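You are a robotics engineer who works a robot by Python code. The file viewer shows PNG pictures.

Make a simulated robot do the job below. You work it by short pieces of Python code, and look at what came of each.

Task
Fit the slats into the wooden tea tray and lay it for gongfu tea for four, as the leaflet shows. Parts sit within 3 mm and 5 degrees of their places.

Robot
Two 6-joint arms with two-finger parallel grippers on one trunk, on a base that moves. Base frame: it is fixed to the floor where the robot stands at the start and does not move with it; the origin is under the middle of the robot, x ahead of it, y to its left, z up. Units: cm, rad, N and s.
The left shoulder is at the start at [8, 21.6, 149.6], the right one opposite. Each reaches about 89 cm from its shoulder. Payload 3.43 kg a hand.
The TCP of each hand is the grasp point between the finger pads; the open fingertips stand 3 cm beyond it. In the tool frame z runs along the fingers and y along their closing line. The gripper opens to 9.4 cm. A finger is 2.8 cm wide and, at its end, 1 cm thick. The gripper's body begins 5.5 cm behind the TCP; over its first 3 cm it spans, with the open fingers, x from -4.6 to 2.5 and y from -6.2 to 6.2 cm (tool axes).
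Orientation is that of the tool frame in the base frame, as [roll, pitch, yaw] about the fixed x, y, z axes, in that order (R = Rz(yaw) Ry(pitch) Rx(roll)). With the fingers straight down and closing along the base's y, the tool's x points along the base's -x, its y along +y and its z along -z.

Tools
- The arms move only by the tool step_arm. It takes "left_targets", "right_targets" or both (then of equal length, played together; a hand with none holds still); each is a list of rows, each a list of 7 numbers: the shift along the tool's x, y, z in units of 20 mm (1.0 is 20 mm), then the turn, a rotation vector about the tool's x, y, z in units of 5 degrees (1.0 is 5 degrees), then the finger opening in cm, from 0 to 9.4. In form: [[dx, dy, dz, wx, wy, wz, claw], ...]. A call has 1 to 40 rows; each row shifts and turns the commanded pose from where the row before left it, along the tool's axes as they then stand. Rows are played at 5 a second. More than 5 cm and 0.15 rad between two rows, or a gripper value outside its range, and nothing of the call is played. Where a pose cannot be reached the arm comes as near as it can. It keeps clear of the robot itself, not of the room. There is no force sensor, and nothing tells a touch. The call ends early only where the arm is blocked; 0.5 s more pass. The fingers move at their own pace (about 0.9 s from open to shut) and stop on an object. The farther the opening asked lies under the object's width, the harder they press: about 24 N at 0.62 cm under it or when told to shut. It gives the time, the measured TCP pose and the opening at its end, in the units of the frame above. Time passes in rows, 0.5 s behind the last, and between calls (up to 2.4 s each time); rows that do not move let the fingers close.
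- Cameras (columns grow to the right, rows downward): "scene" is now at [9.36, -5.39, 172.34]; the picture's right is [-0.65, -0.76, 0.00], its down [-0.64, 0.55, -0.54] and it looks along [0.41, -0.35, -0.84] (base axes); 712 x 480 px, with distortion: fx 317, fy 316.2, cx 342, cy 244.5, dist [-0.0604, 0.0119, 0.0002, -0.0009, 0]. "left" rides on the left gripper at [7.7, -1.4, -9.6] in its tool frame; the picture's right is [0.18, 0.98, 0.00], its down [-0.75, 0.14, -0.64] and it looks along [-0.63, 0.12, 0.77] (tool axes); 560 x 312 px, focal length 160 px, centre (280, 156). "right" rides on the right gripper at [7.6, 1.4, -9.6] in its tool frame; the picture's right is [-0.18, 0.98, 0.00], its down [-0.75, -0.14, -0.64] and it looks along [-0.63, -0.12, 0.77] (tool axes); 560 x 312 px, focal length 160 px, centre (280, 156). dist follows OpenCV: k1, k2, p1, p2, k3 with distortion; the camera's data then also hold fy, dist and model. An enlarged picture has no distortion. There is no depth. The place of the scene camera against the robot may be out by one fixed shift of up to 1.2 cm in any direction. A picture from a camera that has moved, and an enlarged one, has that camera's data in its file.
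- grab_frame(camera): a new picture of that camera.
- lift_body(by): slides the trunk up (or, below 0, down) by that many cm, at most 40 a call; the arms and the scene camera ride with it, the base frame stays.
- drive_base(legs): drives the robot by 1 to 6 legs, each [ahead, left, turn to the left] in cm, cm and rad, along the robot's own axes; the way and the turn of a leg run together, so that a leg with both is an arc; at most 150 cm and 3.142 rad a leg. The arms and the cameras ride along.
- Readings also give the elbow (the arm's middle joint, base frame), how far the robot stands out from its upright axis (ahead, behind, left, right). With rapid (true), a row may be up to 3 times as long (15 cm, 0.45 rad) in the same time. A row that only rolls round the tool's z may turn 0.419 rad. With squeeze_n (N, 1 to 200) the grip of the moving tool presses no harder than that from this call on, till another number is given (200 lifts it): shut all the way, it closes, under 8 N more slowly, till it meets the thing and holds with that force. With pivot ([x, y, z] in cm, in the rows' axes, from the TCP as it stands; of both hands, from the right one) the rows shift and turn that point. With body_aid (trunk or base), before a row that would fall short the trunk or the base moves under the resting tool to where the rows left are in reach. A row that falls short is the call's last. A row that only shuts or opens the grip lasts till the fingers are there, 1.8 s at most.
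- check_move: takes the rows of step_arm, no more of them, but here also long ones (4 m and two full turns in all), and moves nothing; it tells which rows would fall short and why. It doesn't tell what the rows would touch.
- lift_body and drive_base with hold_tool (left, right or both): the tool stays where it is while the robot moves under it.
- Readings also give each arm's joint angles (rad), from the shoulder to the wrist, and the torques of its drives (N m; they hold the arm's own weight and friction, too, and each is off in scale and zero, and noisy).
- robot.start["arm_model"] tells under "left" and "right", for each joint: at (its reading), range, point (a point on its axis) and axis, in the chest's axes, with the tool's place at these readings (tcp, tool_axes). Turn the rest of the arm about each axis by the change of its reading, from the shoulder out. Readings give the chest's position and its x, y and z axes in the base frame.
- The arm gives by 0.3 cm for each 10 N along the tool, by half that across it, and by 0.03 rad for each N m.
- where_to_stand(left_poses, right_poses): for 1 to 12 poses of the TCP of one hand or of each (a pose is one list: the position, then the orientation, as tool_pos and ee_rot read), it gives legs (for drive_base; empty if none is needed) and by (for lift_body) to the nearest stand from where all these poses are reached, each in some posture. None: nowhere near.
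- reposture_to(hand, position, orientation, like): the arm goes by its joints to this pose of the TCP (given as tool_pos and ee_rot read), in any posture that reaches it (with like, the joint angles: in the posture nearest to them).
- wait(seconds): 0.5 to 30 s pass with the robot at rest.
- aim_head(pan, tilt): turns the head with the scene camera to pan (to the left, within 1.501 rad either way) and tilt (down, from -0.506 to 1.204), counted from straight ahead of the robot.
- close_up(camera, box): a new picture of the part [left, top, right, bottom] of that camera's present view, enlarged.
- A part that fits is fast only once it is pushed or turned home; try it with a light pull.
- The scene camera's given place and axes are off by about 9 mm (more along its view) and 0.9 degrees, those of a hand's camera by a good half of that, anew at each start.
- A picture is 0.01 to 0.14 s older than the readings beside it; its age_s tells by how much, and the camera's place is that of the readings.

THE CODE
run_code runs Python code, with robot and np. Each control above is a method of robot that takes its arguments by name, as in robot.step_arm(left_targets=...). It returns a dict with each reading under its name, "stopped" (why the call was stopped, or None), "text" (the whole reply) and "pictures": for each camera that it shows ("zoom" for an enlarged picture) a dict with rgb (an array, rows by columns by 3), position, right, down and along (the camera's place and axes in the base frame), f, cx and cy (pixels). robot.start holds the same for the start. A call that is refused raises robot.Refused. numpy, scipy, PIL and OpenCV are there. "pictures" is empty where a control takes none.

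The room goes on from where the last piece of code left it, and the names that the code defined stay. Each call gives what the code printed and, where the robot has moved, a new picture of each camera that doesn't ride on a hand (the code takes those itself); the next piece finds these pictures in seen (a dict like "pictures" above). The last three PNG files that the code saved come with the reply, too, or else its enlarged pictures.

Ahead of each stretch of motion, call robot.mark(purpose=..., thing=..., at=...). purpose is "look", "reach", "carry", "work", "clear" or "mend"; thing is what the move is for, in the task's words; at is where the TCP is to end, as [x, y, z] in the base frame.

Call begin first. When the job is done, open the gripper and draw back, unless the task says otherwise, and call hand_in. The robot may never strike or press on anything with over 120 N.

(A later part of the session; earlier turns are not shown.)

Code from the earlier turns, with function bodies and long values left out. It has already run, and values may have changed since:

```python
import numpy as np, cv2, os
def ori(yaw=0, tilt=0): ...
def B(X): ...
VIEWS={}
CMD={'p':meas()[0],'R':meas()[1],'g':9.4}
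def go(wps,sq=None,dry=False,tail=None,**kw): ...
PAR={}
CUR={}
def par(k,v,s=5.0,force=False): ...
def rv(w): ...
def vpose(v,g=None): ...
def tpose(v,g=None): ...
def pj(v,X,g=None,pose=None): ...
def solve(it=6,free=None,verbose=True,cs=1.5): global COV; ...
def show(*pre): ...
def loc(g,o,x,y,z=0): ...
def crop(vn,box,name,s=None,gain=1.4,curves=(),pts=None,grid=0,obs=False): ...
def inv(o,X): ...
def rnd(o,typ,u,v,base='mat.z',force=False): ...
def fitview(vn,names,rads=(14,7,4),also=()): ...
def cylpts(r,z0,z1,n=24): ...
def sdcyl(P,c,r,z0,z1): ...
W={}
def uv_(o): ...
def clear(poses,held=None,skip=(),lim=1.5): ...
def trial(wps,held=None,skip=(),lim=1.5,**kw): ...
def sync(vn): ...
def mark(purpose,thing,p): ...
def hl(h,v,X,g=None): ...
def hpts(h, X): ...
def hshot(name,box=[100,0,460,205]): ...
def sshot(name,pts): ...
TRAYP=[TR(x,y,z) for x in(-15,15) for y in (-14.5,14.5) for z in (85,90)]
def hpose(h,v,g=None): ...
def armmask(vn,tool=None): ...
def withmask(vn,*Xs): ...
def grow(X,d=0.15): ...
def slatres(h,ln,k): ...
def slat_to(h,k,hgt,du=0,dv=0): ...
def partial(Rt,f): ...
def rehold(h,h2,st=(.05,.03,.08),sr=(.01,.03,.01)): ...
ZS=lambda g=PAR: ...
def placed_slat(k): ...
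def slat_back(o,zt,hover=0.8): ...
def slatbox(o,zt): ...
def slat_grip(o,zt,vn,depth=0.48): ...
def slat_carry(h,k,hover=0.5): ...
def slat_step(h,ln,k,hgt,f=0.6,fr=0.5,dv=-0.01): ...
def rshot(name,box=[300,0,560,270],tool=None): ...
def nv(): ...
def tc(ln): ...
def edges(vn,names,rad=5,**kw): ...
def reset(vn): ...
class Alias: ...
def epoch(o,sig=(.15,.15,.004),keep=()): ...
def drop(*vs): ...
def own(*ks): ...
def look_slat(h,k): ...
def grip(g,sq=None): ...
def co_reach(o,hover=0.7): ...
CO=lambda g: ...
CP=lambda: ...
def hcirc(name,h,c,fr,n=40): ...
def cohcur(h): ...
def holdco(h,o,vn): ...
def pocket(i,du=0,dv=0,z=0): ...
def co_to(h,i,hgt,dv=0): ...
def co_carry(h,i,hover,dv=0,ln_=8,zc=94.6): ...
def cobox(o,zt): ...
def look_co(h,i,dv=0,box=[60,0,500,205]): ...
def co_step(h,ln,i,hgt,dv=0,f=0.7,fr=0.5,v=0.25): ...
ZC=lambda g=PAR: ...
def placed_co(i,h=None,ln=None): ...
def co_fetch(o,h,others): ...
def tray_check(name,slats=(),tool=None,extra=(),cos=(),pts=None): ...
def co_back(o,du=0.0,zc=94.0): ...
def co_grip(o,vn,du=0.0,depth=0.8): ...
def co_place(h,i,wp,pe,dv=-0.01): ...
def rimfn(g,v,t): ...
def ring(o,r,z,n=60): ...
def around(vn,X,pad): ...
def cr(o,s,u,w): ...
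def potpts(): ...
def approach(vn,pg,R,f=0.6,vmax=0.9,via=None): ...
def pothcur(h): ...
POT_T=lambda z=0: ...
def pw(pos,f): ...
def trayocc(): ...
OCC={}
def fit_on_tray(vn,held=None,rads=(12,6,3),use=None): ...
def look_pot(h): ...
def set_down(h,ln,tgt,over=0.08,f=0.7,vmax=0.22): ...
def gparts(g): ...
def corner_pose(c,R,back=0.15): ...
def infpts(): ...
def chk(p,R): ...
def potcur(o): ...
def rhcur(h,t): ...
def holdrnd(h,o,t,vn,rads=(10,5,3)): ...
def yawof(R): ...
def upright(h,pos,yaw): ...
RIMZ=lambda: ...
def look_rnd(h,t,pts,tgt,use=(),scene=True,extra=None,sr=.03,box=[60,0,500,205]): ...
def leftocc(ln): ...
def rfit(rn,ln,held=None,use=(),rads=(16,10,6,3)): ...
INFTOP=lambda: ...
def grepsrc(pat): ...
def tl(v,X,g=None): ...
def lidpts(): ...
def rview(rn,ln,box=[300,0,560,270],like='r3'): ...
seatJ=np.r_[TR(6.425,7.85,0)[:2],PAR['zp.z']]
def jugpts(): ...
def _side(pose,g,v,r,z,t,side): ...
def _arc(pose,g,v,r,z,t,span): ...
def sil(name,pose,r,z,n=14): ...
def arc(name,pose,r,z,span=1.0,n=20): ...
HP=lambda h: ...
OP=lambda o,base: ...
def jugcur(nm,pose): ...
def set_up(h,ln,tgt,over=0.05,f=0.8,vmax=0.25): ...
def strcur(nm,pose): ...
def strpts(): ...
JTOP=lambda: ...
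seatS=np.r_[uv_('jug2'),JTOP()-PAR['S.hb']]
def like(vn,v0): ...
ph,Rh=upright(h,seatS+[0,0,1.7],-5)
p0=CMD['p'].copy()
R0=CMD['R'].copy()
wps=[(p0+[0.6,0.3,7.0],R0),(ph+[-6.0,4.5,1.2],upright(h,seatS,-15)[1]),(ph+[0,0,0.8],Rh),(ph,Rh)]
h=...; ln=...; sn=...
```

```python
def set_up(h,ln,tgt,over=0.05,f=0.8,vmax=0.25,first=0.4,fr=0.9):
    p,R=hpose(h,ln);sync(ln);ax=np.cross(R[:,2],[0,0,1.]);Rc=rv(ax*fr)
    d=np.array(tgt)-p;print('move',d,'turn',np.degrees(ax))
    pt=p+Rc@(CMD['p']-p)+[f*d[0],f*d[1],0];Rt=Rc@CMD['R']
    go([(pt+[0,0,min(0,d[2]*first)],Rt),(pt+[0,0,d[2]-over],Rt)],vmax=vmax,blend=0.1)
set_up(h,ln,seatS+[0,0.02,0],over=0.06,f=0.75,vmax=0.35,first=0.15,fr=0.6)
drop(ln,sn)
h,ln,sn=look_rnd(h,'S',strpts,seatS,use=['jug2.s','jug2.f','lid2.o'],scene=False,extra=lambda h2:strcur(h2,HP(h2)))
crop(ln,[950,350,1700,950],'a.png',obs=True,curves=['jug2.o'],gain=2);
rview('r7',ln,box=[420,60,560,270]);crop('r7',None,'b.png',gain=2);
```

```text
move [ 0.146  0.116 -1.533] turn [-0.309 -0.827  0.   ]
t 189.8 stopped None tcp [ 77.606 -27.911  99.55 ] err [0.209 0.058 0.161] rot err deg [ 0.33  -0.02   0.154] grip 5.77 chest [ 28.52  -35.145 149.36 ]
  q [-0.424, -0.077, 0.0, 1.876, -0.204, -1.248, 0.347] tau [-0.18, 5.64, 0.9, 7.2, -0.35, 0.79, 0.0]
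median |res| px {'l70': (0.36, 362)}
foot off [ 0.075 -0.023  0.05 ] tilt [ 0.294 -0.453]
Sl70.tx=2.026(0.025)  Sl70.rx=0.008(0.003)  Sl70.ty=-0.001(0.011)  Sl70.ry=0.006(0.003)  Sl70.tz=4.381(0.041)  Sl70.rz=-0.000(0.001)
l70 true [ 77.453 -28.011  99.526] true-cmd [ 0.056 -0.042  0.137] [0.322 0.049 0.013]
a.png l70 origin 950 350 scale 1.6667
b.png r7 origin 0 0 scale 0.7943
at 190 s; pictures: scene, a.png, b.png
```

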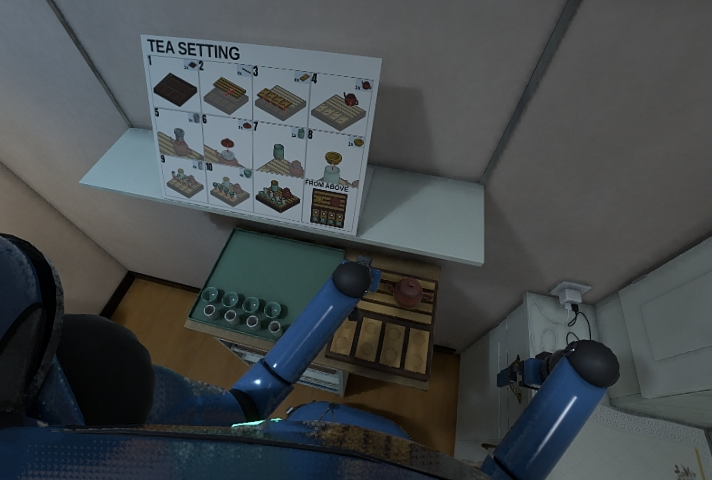

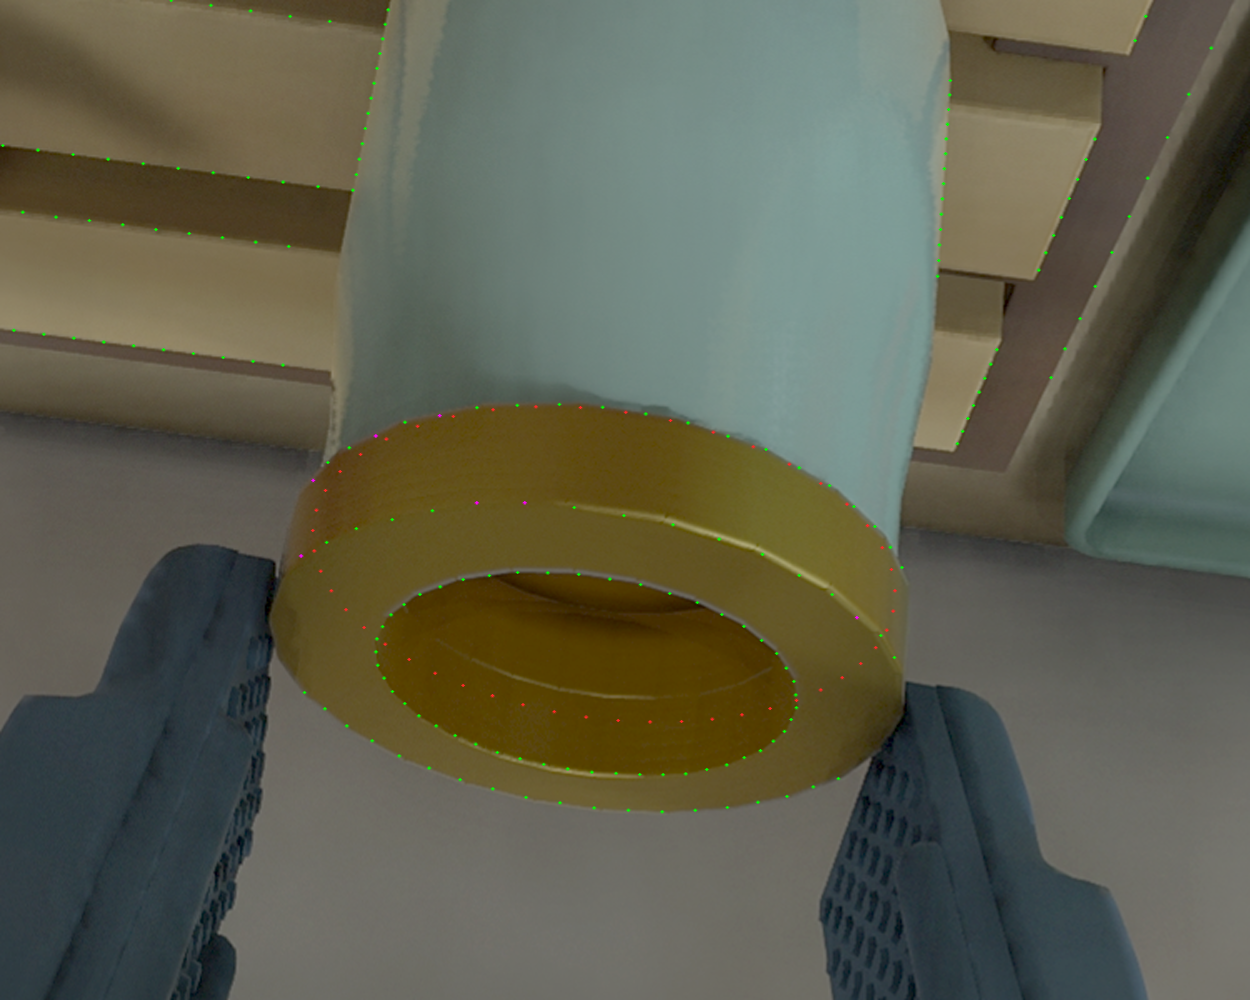

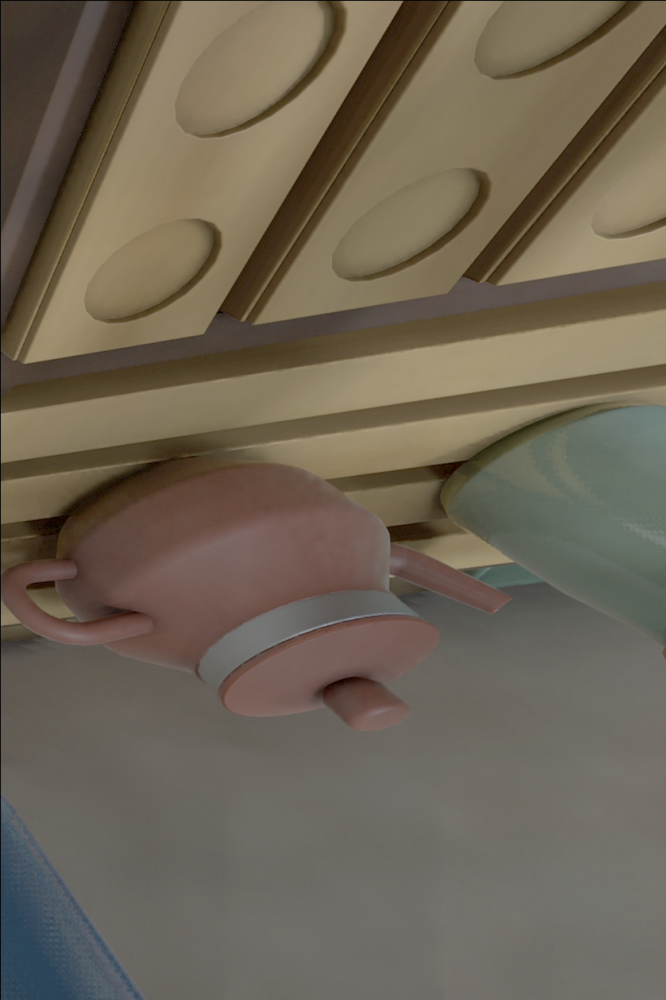

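```python
pS=hpose(h,ln)[0]
par('zs.z',JTOP()-PAR['S.hb'],0.1,True);rnd('str2','S',pS[0],pS[1],base='zs.z',force=True);strcur('str2',OP('str2','zs.z'))
W['str2']=lambda P:sdcyl(P,uv_('str2'),2.92,JTOP(),JTOP()+0.92)
OCC['str']=lambda:grow(strpts(),.15)+np.r_[uv_('str2'),PAR['zs.z']]
sync(ln)
show('co.');print(ZC())
par('zc.z',ZC()-0.25+0.09,0.1,True)
seatA=lambda i:np.r_[loc(PAR,f'K{i}',PAR['co.e'],0,0)[:2],PAR['zc.z']]
seatB=lambda i:np.r_[loc(PAR,f'K{i}',-PAR['co.e2'],0,0)[:2],PAR['zc.z']]
for i in (4,3,2,1): print(i,seatA(i),inv('tray',seatA(i))[:2],seatB(i),inv('tray',seatB(i))[:2],uv_(f'a{i}'),uv_(f'b{i}'))
for tilt in (0,12,20):
  for i in (4,1):
    R=ori(0,tilt);c=np.r_[uv_(f'a{i}'),PAR['mat.z']];pg=c+[0,0,3.9]-R@np.array([0.2,0,2.0]);print('pick',i,tilt,pg.round(2),chk(pg,R)[:60],'|',chk(pg+[0,0,7],R)[:60]);clear([(pg,R,4.4)],None,(f'a{i}',),2.0)
    pg=seatA(i)+[0,0,3.9]-R@np.array([0.2,0,2.0]);print('place',i,tilt,pg.round(2),chk(pg,R)[:60],chk(pg+[0,0,3],R)[:60]);clear([(pg,R,4.2),(pg+[0,0,3],R,4.2)],None,(),3.0)
print([j['range'] for j in robot.start['arm_model']['left']['joints']] if 'joints' in robot.start['arm_model']['left'] else robot.start['arm_model']['left'].keys())
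```

```text
co.L=5.446  co.W=2.544  co.H=1.311  co.r=1.652  co.e=2.798  co.e2=2.805  co.i=0.044
89.51095360280785
4 [ 67.118 -45.69   89.351] [-4.955 -9.655] [ 61.517 -45.833  89.351] [-10.559  -9.669] [60.334 -8.13 ] [65.266 -5.113]
3 [ 66.933 -39.247  89.351] [-4.993 -3.209] [ 61.331 -39.368  89.351] [-10.596  -3.202] [60.181 -1.728] [65.115  1.388]
2 [ 66.811 -32.912  89.351] [-4.971  3.127] [ 61.21  -33.06   89.351] [-10.574   3.107] [60.03   4.674] [64.96   7.892]
1 [ 66.707 -26.379  89.351] [-4.925  9.66 ] [ 61.105 -26.502  89.351] [-10.528   9.666] [59.879 11.077] [64.807 14.396]
pick 4 0 [60.53 -8.13 91.15] every row is in reach | every row is in reach
1 rows; ik err 0.0 q5 min -1.62 q6 -0.23 -0.23 q4 0.0 | {'fingers-a3': (1.12, 0), 'fingers-b4': (0.96, 0)}
place 4 0 [ 67.32 -45.69  95.25] every row is in reach every row is in reach
2 rows; ik err 0.0 q5 min -1.79 q6 0.8 0.8 q4 0.0 | {'fingers-K4': (2.54, 0), 'fingers-K3': (2.64, 0), 'wrist-shelf': (2.64, 1), 'forearm-shelf': (2.45, 1)}
pick 1 0 [60.08 11.08 91.15] every row is in reach | every row is in reach
1 rows; ik err 0.0 q5 min -1.64 q6 -0.81 -0.81 q4 0.0 | {'fingers-b1': (0.95, 0), 'fingers-a2': (1.1, 0), 'fingers-b2': (1.1, 0), 'fingers-rimN': (1.89, 0)}
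place 1 0 [ 66.91 -26.38  95.25] every row is in reach every row is in reach
2 rows; ik err 0.0 q5 min -1.87 q6 0.4 0.4 q4 0.0 | {'fingers-K2': (2.67, 0), 'fingers-K1': (2.54, 0), 'wrist-shelf': (2.58, 1), 'forearm-shelf': (2.39, 1)}
pick 4 12 [60.11 -8.13 91.15] every row is in reach | every row is in reach
1 rows; ik err 0.0 q5 min -1.37 q6 -0.28 -0.28 q4 0.06 | {'fingers-a3': (1.11, 0), 'fingers-b4': (0.75, 0)}
place 4 12 [ 66.9  -45.69  95.25] every row is in reach every row is in reach
2 rows; ik err 0.0 q5 min -1.68 q6 0.86 0.87 q4 0.16 | {'fingers-K4': (2.32, 0), 'fingers-K3': (2.43, 0)}
pick 1 12 [59.66 11.08 91.15] every row is in reach | every row is in reach
1 rows; ik err 0.0 q5 min -1.5 q6 -0.92 -0.92 q4 0.17 | {'fingers-b1': (0.75, 0), 'fingers-a2': (1.11, 0), 'fingers-b2': (0.89, 0), 'fingers-rimN': (1.89, 0)}
place 1 12 [ 66.49 -26.38  95.25] every row is in reach every row is in reach
2 rows; ik err 0.0 q5 min -1.66 q6 0.44 0.45 q4 0.09 | {'fingers-K2': (2.48, 0), 'fingers-K1': (2.32, 0)}
pick 4 20 [59.84 -8.13 91.1 ] every row is in reach | left hand would fall short: row 1 (row 1: the arm would meet
1 rows; ik err 0.0 q5 min -1.18 q6 -0.35 -0.35 q4 0.12 | {'fingers-a3': (1.1, 0), 'fingers-b4': (0.75, 0)}
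place 4 20 [ 66.62 -45.69  95.2 ] every row is in reach every row is in reach
2 rows; ik err 0.0 q5 min -1.59 q6 0.91 0.94 q4 0.28 | {'fingers-K4': (2.2, 0), 'fingers-K3': (2.33, 0)}
pick 1 20 [59.38 11.08 91.1 ] left hand would fall short: row 1 (row 1: the arm would meet | left hand would fall short: row 1 (row 1: the arm would meet
1 rows; ik err 0.0 q5 min -1.41 q6 -1.02 -1.02 q4 0.3 | {'fingers-b1': (0.74, 0), 'fingers-a2': (1.12, 0), 'fingers-b2': (0.87, 0), 'fingers-rimN': (1.98, 0)}
place 1 20 [ 66.21 -26.38  95.2 ] every row is in reach every row is in reach
2 rows; ik err 0.0 q5 min -1.5 q6 0.5 0.51 q4 0.17 | {'fingers-K2': (2.37, 0), 'fingers-K1': (2.2, 0)}
dict_keys(['at', 'range', 'point', 'axis', 'slides', 'tcp', 'tool_axes'])
at 190 s; pictures: scene
```

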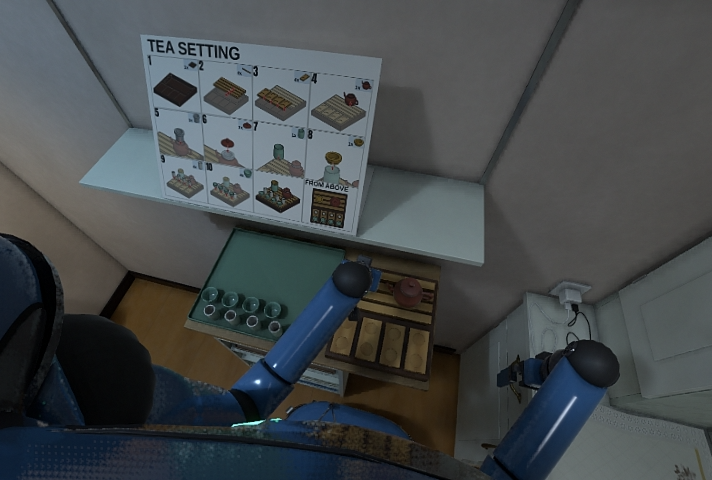

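```python
print(np.array(robot.start['arm_model']['left']['range']).round(2).tolist())
par('A.rb',1.55,.05,True);par('A.rf',1.3,.2,True);par('A.hc',0.4,.2,True)
def arocur(nm,pose): sil(nm+'.s',pose,'A.rb',(0.8,2.6),10);arc(nm+'.f',pose,'A.rf',-0.09,0.7,12)
def aropts(): return np.vstack([cylpts(1.35,-0.09,0.4),cylpts(1.56,0.4,4.95)])
Ra=ori(0,8)
def a_pose(i): return np.r_[uv_(f'a{i}'),PAR['mat.z']+4.1]-Ra@np.array([0.1,0,2.0])
p0=CMD['p'].copy();R0=CMD['R'].copy()
pg=a_pose(4);hov=pg+[0,0,2.8]
wps=[(p0+[-3.2,0.3,2.2],R0,7.0),(np.array([64.5,-15,99.5]),ori(-2,16),5.2),(hov+[0,0,2.2],Ra,4.4),(hov,Ra,4.4)]
g0=CMD['g'];CMD['g']=7.0;trial(wps,blend=3,lim=3.0);CMD['g']=g0
clear([(pg,Ra,4.4)],None,('a4',),2.0)
```

```text
[[-1.87, 1.87], [-1.15, 2.16], [0.0, 0.0], [0.03, 2.57], [-2.86, 2.86], [-2.01, 2.01], [-3.0, 3.0]]
16 rows; ik err 0.0 q5 min -1.61 q6 -0.26 0.36 q4 0.21 | {'fingers-pot2': (2.82, 0), 'fingers-jug2': (0.98, 0), 'fingers-str2': (0.61, 0), 'fingers-a4': (0.94, 15), 'fingers-a3': (1.75, 15)}
every row is in reach
1 rows; ik err 0.0 q5 min -1.46 q6 -0.26 -0.26 q4 0.04 | {'fingers-a3': (1.12, 0), 'fingers-b4': (0.92, 0)}
at 190 s; pictures: scene
```

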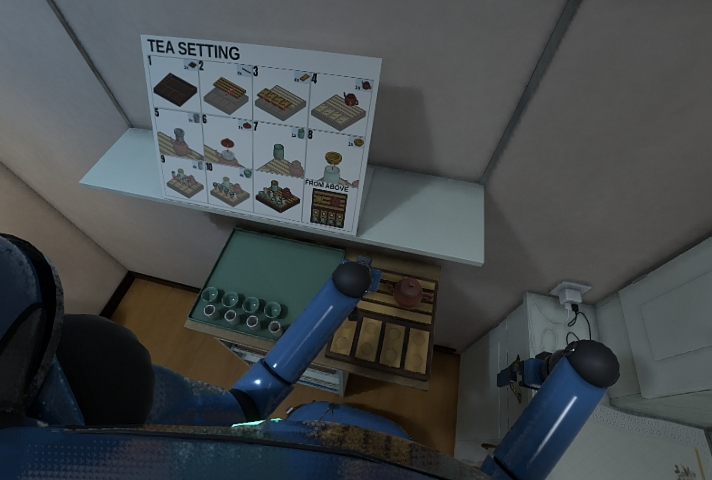

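```python
mark('clear','strainer',wps[0][0]);grip(7.0)
drop(ln);lr=nv();hshot(lr,[60,0,500,205]);like(lr,ln)
fit_on_tray(lr,use=['jug2.s'])
for rad in (8,4,2): edges(lr,'str2.o',rad);edges(lr,['str2.i','str2.c'],rad);solve(3,free=own('str2','zs.z'),verbose=rad==2,cs=max(1.5,rad/3))
print('str off',uv_('str2')-uv_('jug2'),uv_('str2')-seatJ[:2],PAR['zs.z']-seatS[2]);tc(lr);crop(lr,[900,300,1750,1000],'b.png',obs=True,gain=2);drop(lr)
mark('reach','aroma cup',pg)
go(wps,blend=3)
ln=nv();hshot(ln,[60,0,500,205])
fitview(ln,['a4.','a3.','b4.','b3.'],rads=(20,12,6,3));tc(ln)
arocur('a4',OP('a4','mat.z'))
crop(ln,None,'a.png',obs=True,curves=['a4.sL','a4.sR','a4.f']);
```

```text
t 190.6 stopped None tcp [ 77.578 -27.923  99.51 ] err [ 0.126  0.087 -0.016] rot err deg [-0.092 -0.118  0.02 ] grip 7.03 chest [ 28.52  -35.145 149.36 ]
  q [-0.426, -0.077, 0.0, 1.874, -0.204, -1.248, 0.349] tau [0.05, 6.09, 0.39, 6.63, -0.35, 0.56, 0.06]
median |res| px {'l71': (0.72, 113)}
str off [ 0.138 -0.047] [ 0.151 -0.126] -0.05703284805213116
l71 true [ 77.446 -28.014  99.447] true-cmd [-0.007 -0.003 -0.08 ] [-0.015 -0.018 -0.048]
b.png l71 origin 900 300 scale 1.4286
t 194.4 stopped None tcp [60.118 -8.1   93.98 ] err [-0.037  0.03  -0.162] rot err deg [-0.147 -0.079  0.461] grip 4.46 chest [ 28.497 -35.144 149.36 ]
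  q [0.264, -0.394, 0.0, 2.072, 0.038, -1.541, -0.251] tau [-0.07, 1.37, 1.36, 6.57, -0.01, 0.16, 0.03]
median |res| px {'l72': (0.16, 239)}
l72 true [60.083 -8.168 93.946] true-cmd [-0.072 -0.038 -0.196] [-0.258 -0.122  0.394]
a.png l72 origin 0 0 scale 0.5305
at 194 s; pictures: scene, b.png, a.png
```

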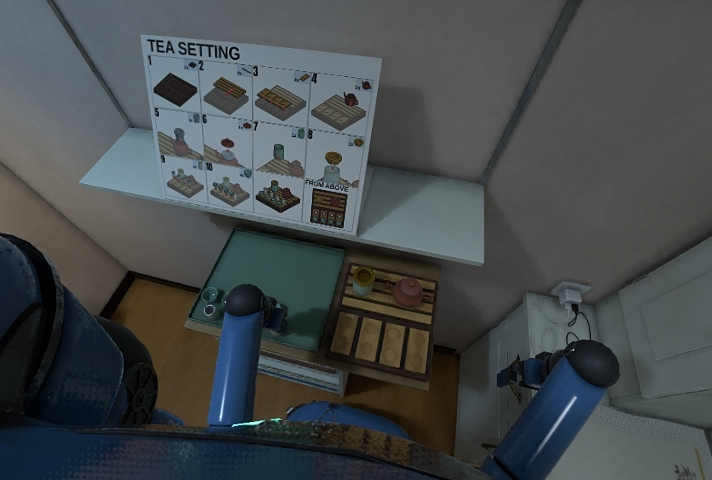

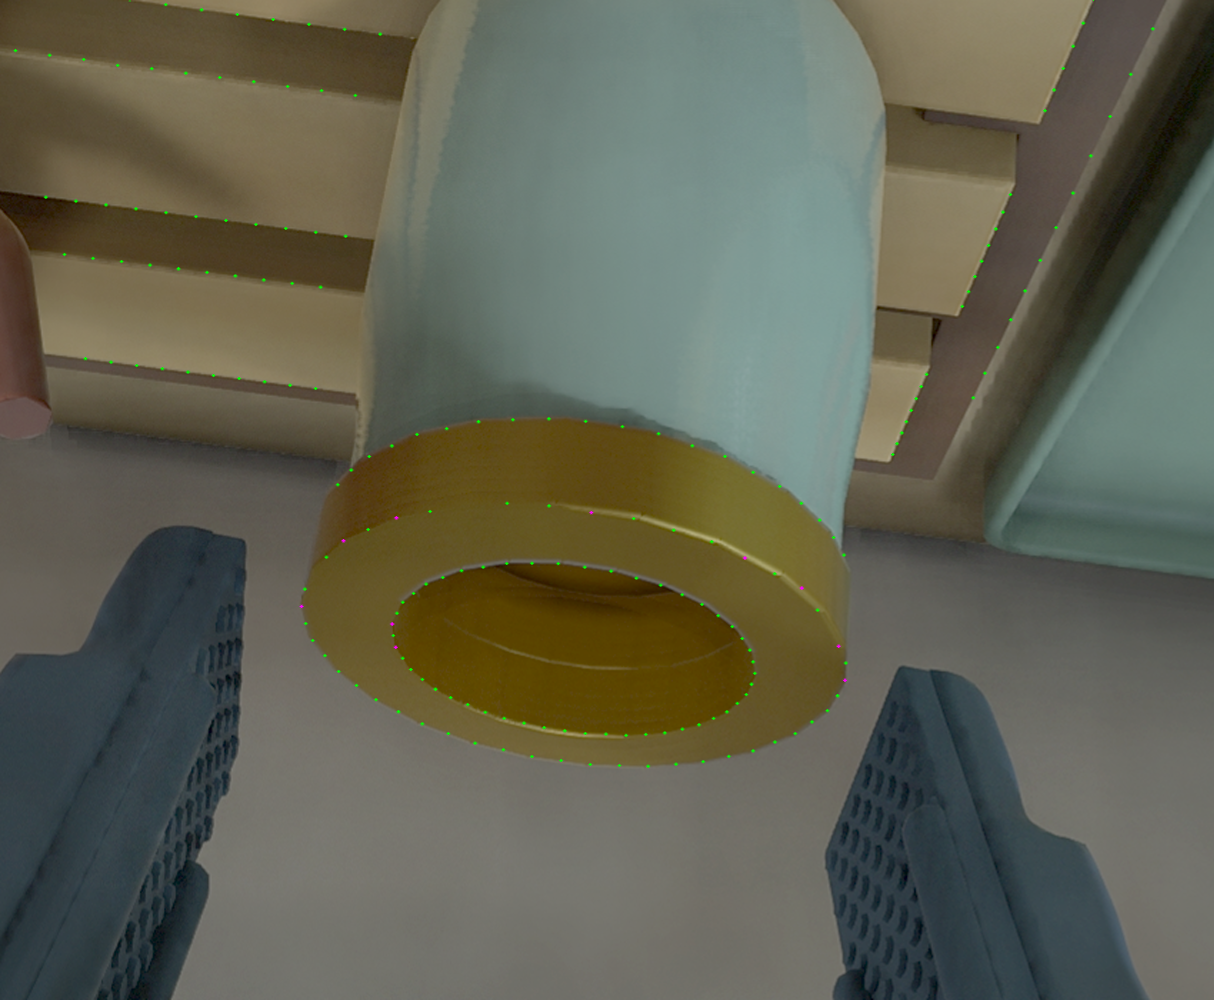

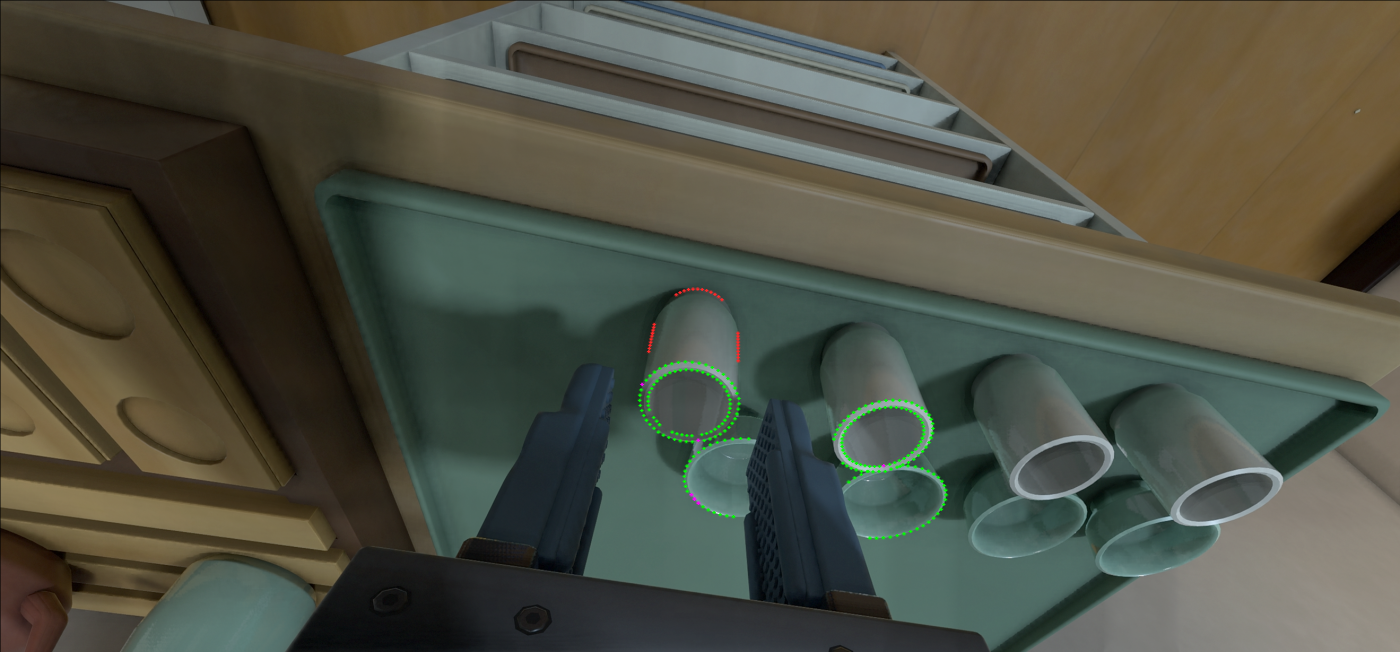

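```python
sn='s'+ln;sshot(sn,TRAYP);armmask(sn,ln);fit_on_tray(sn,rads=(6,3))
PAR['zs.z']=seatS[2]
for rad in (4,2):
    edges(sn,['str2.o','str2.i','str2.c','lid2.'],rad);edges(sn,['jug2.s','jug2.f'],rad,thr=.008);solve(3,free=own('str2','jug2'),verbose=rad==2)
print('jug',uv_('jug2')-seatJ[:2],'str',uv_('str2')-seatJ[:2])
crop(sn,[180,20,420,260],'b.png',obs=True,gain=1.8);drop(sn)
for i in (3,2,1): arocur(f'a{i}',OP(f'a{i}','mat.z'))
for rad in (6,4,2):
    edges(ln,['a4.','a3.','a2.','a1.'],rad,thr=.008);solve(3,free=own(ln,'A.rb','A.rf'),verbose=rad==2)
show('A.');tc(ln)
crop(ln,[1150,480,1850,1050],'a.png',obs=True,gain=2);
```

```text
median |res| px {'sl72': (0.31, 161)}
jug [-0.028 -0.078] str [ 0.025 -0.119]
b.png sl72 origin 180 20 scale 4.1667
median |res| px {'l72': (0.15, 559)}
A.ro=1.552  A.ri=1.279  A.h=4.949  A.rb=1.549(0.005)  A.rf=1.321(0.010)  A.hc=0.400
l72 true [60.083 -8.169 93.948] true-cmd [-0.072 -0.039 -0.194] [-0.26  -0.119  0.423]
a.png l72 origin 1150 480 scale 1.7544
at 194 s; pictures: b.png, a.png
```

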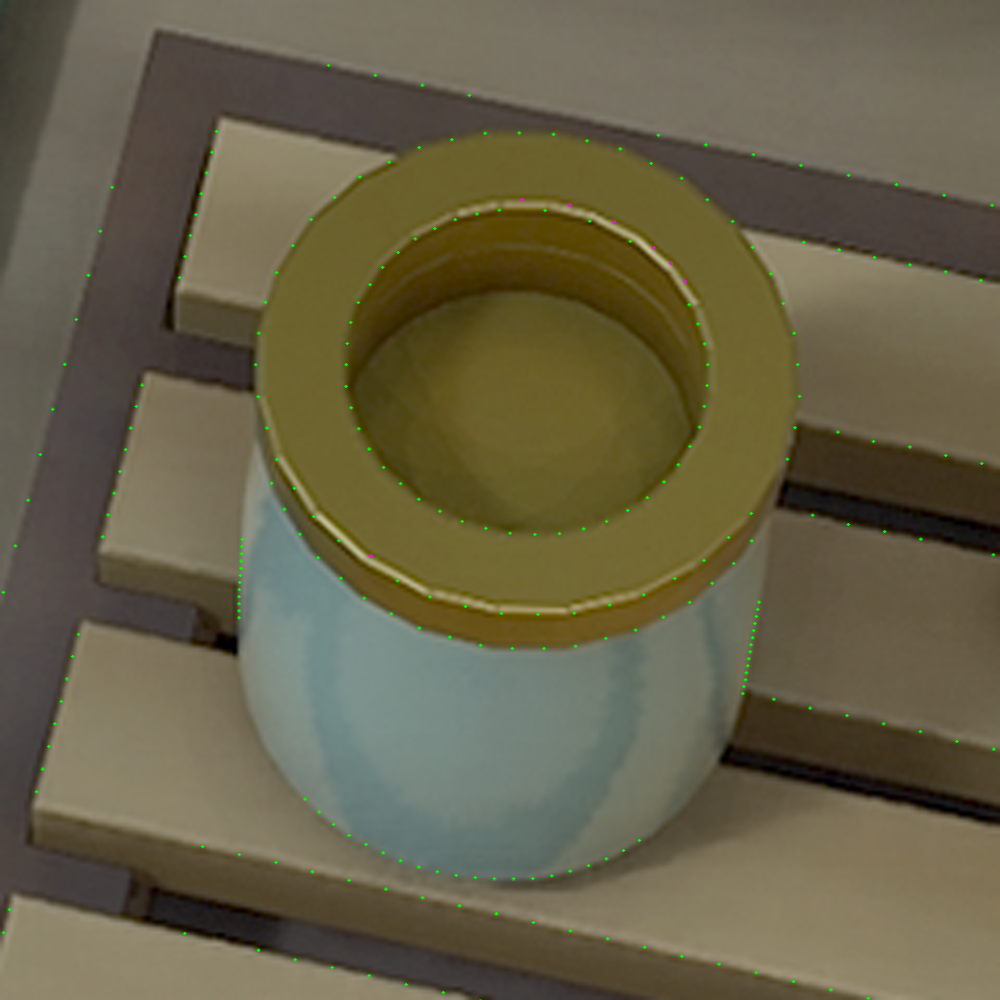

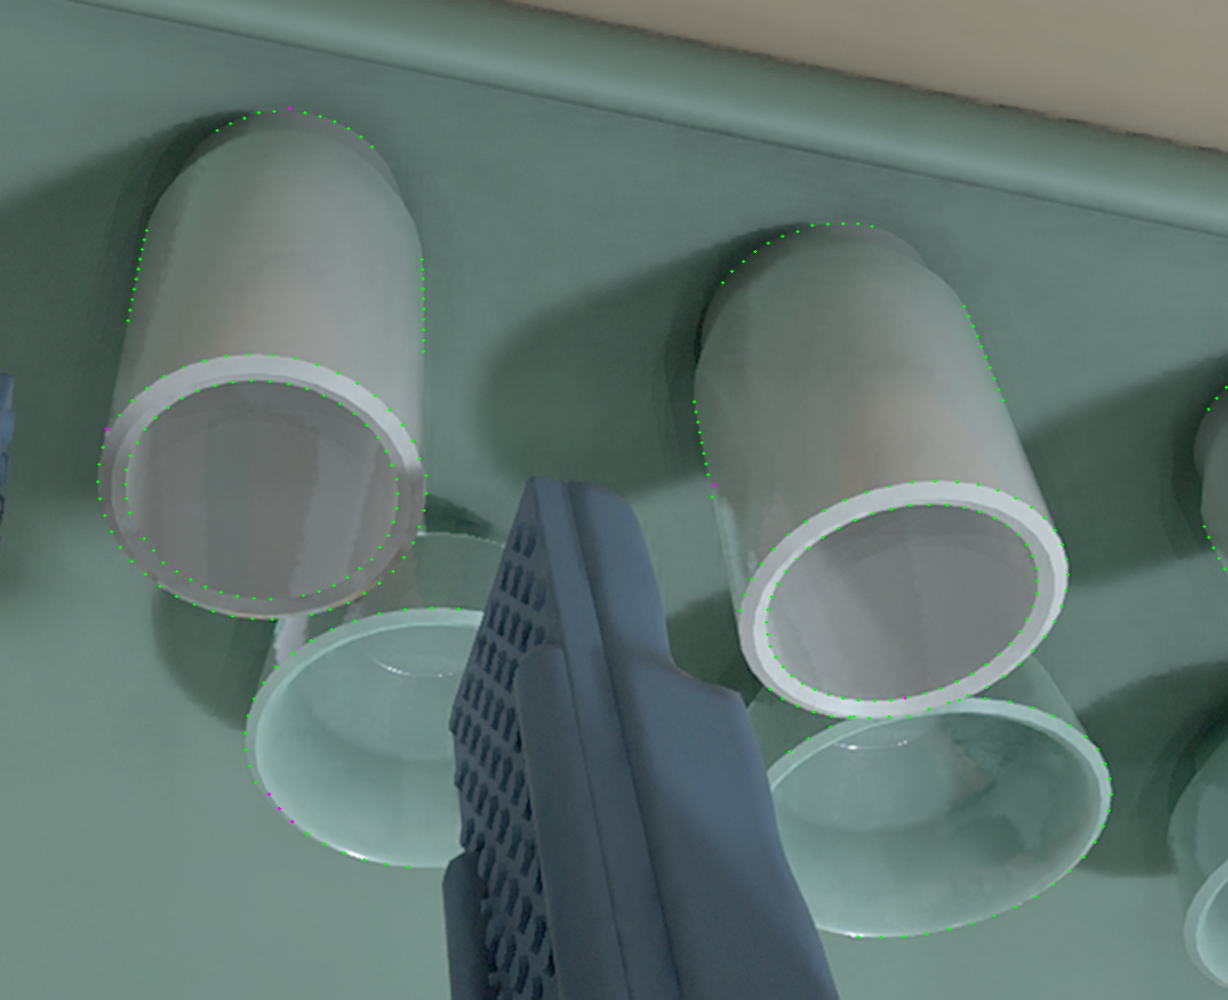

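```python
def left_on_mat(skip=()): return [o+'.' for o in ('a4','a3','a2','a1','b4','b3','b2','b1') if o in W and o not in skip]
def matfit(vn,skip=(),v0=None,rads=(16,8,4,2),held=None):
    if v0: like(vn,v0)
    names=left_on_mat(skip)
    for rad in rads:
        edges(vn,names,rad,thr=.008,mask=withmask(vn,held) if held is not None else None);solve(3,free=own(vn),verbose=rad==rads[-1],cs=max(1.5,rad/3))
    tc(vn)
def take(o,t,ln,pg,R,g,sq,curf):
    approach(ln,pg,R,vmax=1.0);drop(ln)
    l2=nv();hshot(l2,[60,0,500,205]);matfit(l2,v0=ln)
    p,Rm=tpose(l2);e=p-pg;c=Rm.T@(np.r_[uv_(o),PAR['mat.z']+PAR[t+'.h']]-p);print('off',e,'rim in tool',c)
    if abs(c[1])>0.15 or abs(e[0])>.4 or abs(e[2])>.25: crop(l2,None,'a.png',obs=True);raise RuntimeError('check')
    grip(g,sq=sq);drop(l2)
    l3=nv();hshot(l3,[60,0,500,205]);matfit(l3,skip=(o,),v0=l2,rads=(8,4,2))
    h=t[0]+o;curf(h,HP(h));holdrnd(h,o,t,l3,rads=(12,6,3))
    crop(l3,[800,350,1900,1150],'a.png',obs=True,gain=2)
    return h,l3
h,ln=take('a4','A',ln,pg,Ra,2.4,9,arocur)
def a_carry(h,ln,i,dry=False):
    ph,Rh=upright(h,seatA(i)+[0,0,0.7],0)
    sync(ln);p0=CMD['p'].copy();R0=CMD['R'].copy()
    wps=[(p0+[0,0,6.8],R0),(ph+[0,0,2.0],Rh),(ph,Rh)]
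    trial(wps,held=hpts(h,aropts()),blend=3.0,lim=2.5,vmax=3.0)
    return wps
wps=a_carry(h,ln,4)
```

```text
t 195.5 stopped None tcp [60.102 -8.261 91.31 ] err [-0.053 -0.13  -0.032] rot err deg [-0.147 -0.079  0.461] grip 4.46 chest [ 28.506 -35.14  149.36 ]
  q [0.262, -0.391, 0.0, 1.986, 0.04, -1.461, -0.255] tau [-0.49, 1.54, 0.83, 6.75, 0.02, 0.13, 0.13]
median |res| px {'l73': (0.29, 623)}
l73 true [60.112 -8.172 91.302] true-cmd [-0.043 -0.042 -0.041] [-0.286 -0.086  0.413]
off [-0.043 -0.042 -0.041] rim in tool [-0.065  0.046  1.125]
t 197.4 stopped None tcp [60.133 -8.258 91.3  ] err [-0.022 -0.127 -0.042] rot err deg [-0.204 -0.136 -0.063] grip 3.03 chest [ 28.497 -35.144 149.36 ]
  q [0.264, -0.389, 0.0, 1.984, 0.04, -1.461, -0.264] tau [-0.33, 2.0, 0.93, 6.28, -0.01, -0.02, 0.07]
median |res| px {'l74': (0.25, 522)}
l74 true [60.141 -8.17  91.297] true-cmd [-0.014 -0.04  -0.045] [-0.29  -0.087 -0.097]
median |res| px {'l74': (0.24, 82)}
Aa4.tx=0.670(0.021)  Aa4.rx=0.006(0.004)  Aa4.ty=0.043(0.015)  Aa4.ry=0.001(0.003)  Aa4.tz=5.987(0.031)  Aa4.rz=0.000(0.001)
moved [-0.015 -0.027  0.027] tilt [ 0.069 -0.33 ]
a.png l74 origin 800 350 scale 1.25
22 rows; ik err 0.0 q5 min -1.74 q6 -0.26 0.85 q4 0.1 | {'held-mat': (0.77, 0), 'fingers-a3': (2.34, 0), 'fingers-b4': (1.4, 0), 'held-b4': (1.87, 1), 'held-rimN': (1.17, 0), 'held-K1': (2.46, 11), 'held-K2': (2.46, 13), 'held-K3': (2.45, 14), 'held-K4': (0.45, 21), 'held-tray': (1.59, 21)}
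every row is in reach
at 197 s; pictures: scene, a.png
```

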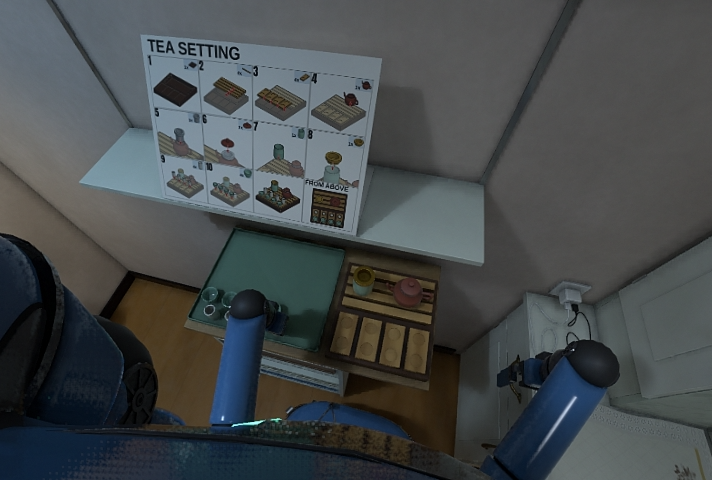

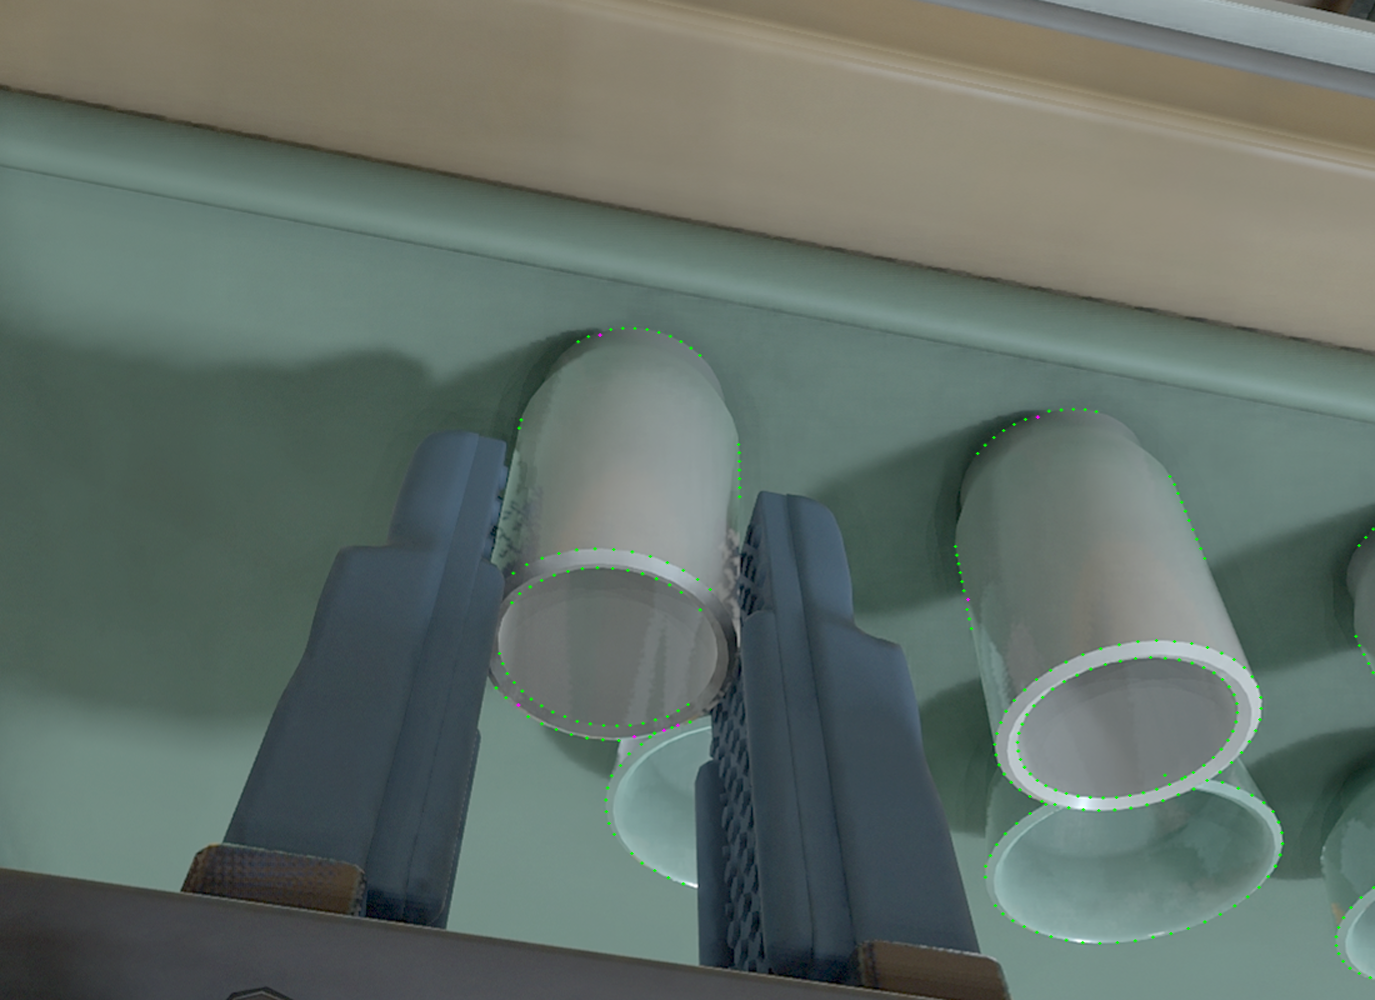

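```python
mark('carry','aroma cup',wps[-1][0]-[0,0,.7]);drop(ln)
go(wps,blend=3.0,vmax=3.0)
h,ln,sn=look_rnd(h,'A',aropts,seatA(4),scene=True,extra=lambda h2:arocur(h2,HP(h2)))
crop(ln,[800,250,1900,1150],'a.png',obs=True,gain=2);
rview('r8',ln);rfit('r8',ln,held=hl(h,ln,grow(aropts(),.15)),rads=(10,6,3))
uv=pj(VIEWS['r8'],(seatA(4)+[0,0,2])[None])[0];print(uv)
crop('r8',[uv[0]-300,uv[1]-250,uv[0]+300,uv[1]+250],'b.png',curves=[h+'.f',h+'.sL',h+'.sR',h+'.o','K4.rf'],gain=2);
```

```text
t 202.2 stopped None tcp [ 67.083 -45.621  96.02 ] err [ 0.151  0.047 -0.053] rot err deg [ 0.302 -0.036  0.15 ] grip 3.03 chest [ 28.52  -35.145 149.36 ]
  q [-0.853, 0.187, 0.0, 1.559, -0.103, -1.646, 0.845] tau [0.0, 8.77, 0.91, 7.07, -0.23, 0.08, 0.02]
median |res| px {'l75': (0.28, 504), 'sl75': (0.15, 347)}
foot off [0.113 0.032 0.719] tilt [ 0.11  -0.153]
Al75.tx=0.676(0.020)  Al75.rx=0.005(0.004)  Al75.ty=0.037(0.015)  Al75.ry=0.003(0.003)  Al75.tz=5.986(0.029)  Al75.rz=0.000(0.001)
l75 true [ 67.049 -45.652  96.092] true-cmd [0.117 0.017 0.019] [ 0.21  -0.016 -0.022]
a.png l75 origin 800 250 scale 1.1111
median |res| px {'r8': (0.37, 137)}
[980.083 742.409]
b.png r8 origin 680 492 scale 2.0
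at 202 s; pictures: scene, a.png, b.png
```

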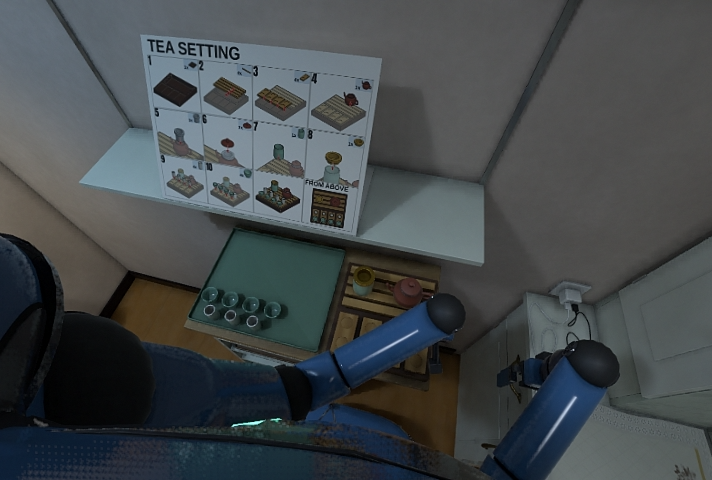

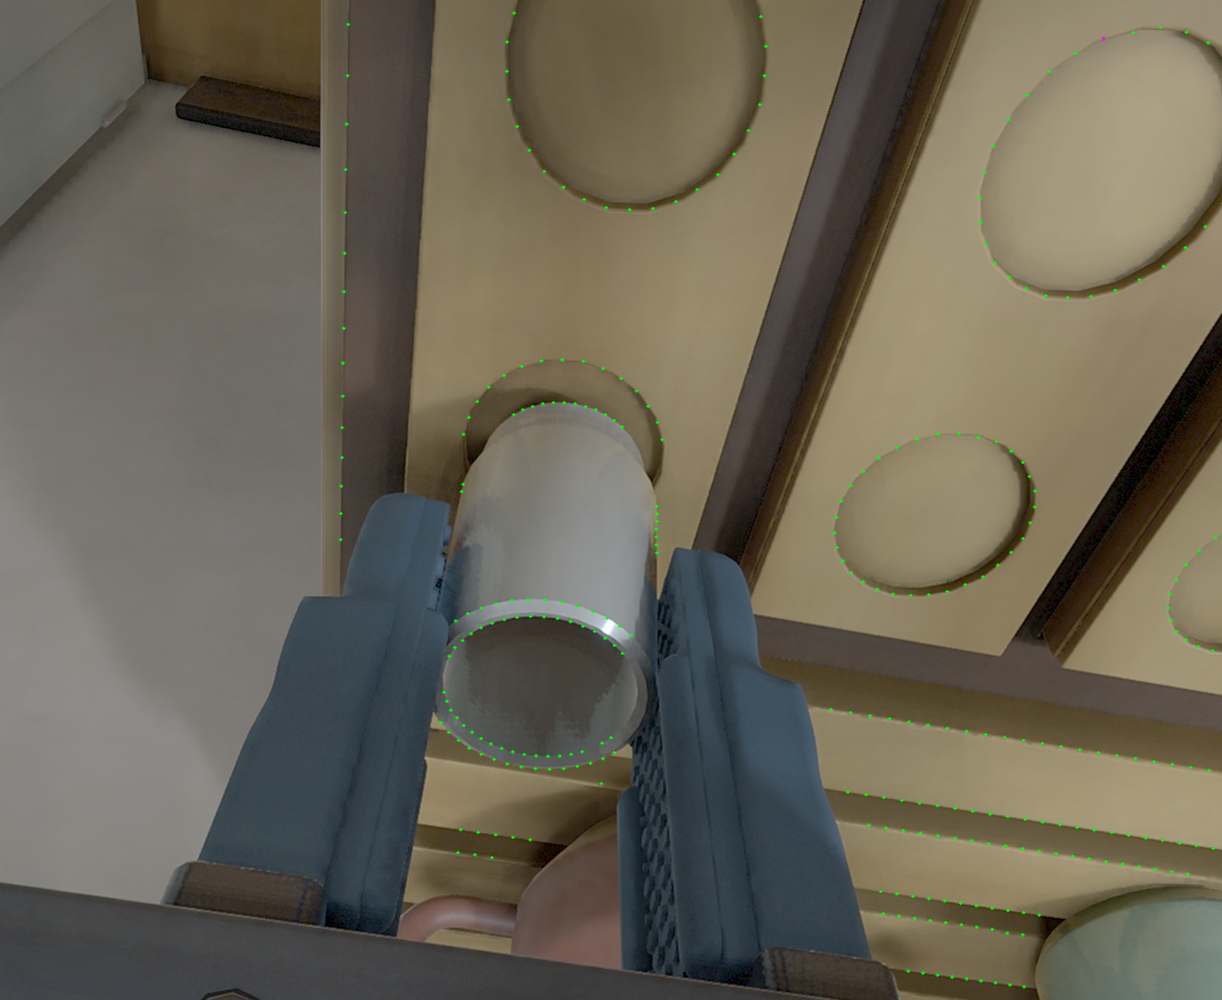

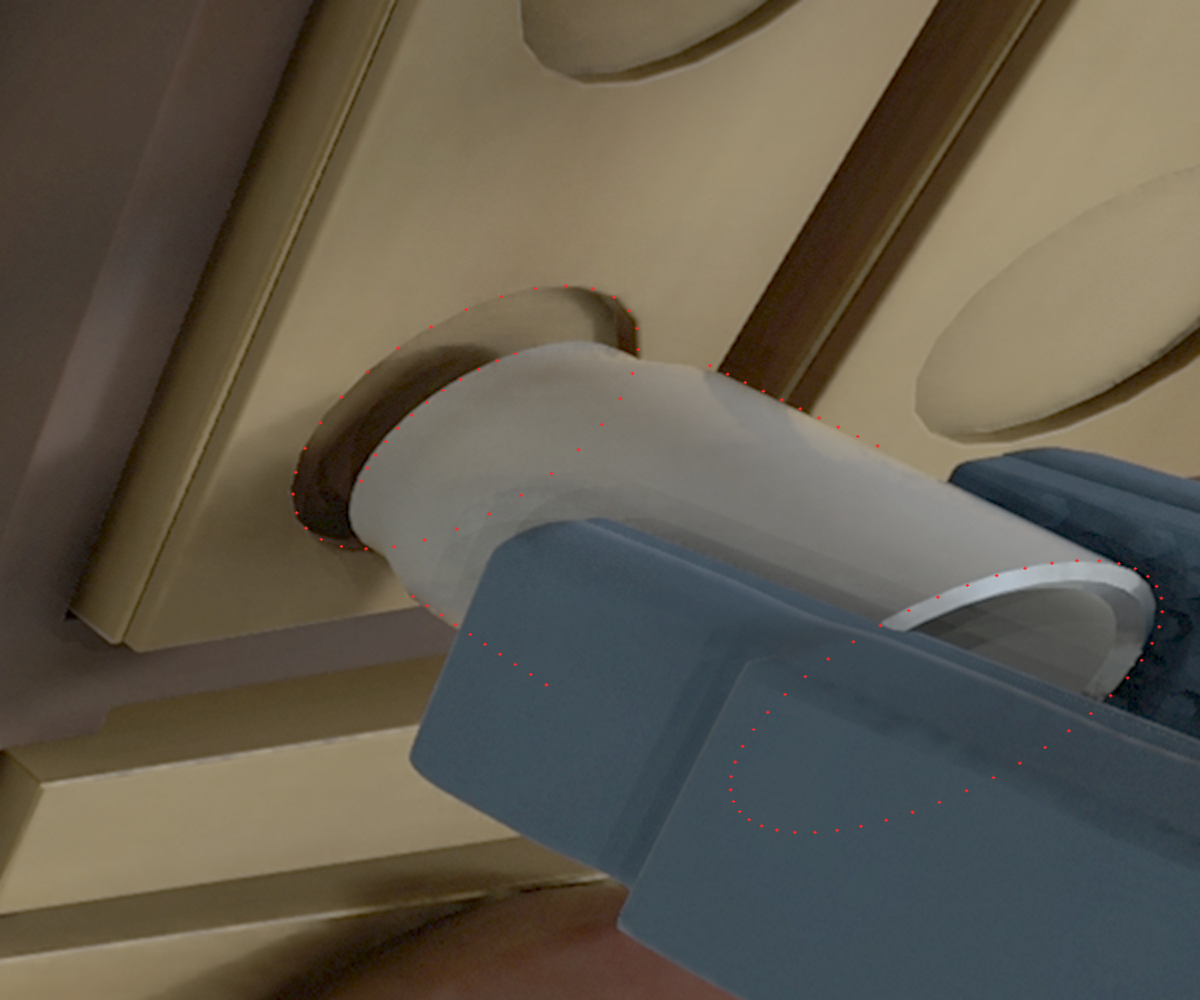

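```python
par('co.d',0.25,.1,True)
def floorcur(nm,c):
    def fn(g,v,t):
        p=c();cp=vpose(v,g)[0];a=np.arctan2(p[1]-cp[1],p[0]-cp[0])+(np.asarray(t)*2-1)*0.9
        return np.stack([p[0]+g['co.r']*np.cos(a),p[1]+g['co.r']*np.sin(a),ZC()-g['co.d']+0*a],1)
    CUR[nm]=dict(fn=fn,n=16)
floorcur('fl.3n',lambda:seatB(3));floorcur('fl.4n',lambda:seatB(4));floorcur('fl.3f',lambda:seatA(3))
for rad in (6,3):
    edges('r8','fl.',rad);edges(ln,['fl.3'],rad);solve(3,free=own('co.d'),verbose=rad==3)
show('co.d');crop('r8',[900,250,1500,800],'b.png',obs=True,curves=['fl.3n','fl.4n','fl.3f'],gain=2)
PAR['zc.z']=ZC()-PAR['co.d']+0.09;print(PAR['zc.z'])
```

```text
median |res| px {'r8': (0.26, 46), 'l75': (0.29, 31)}
co.d=0.252(0.006)
b.png r8 origin 900 250 scale 1.8182
89.34862737733057
at 202 s; pictures: b.png
```

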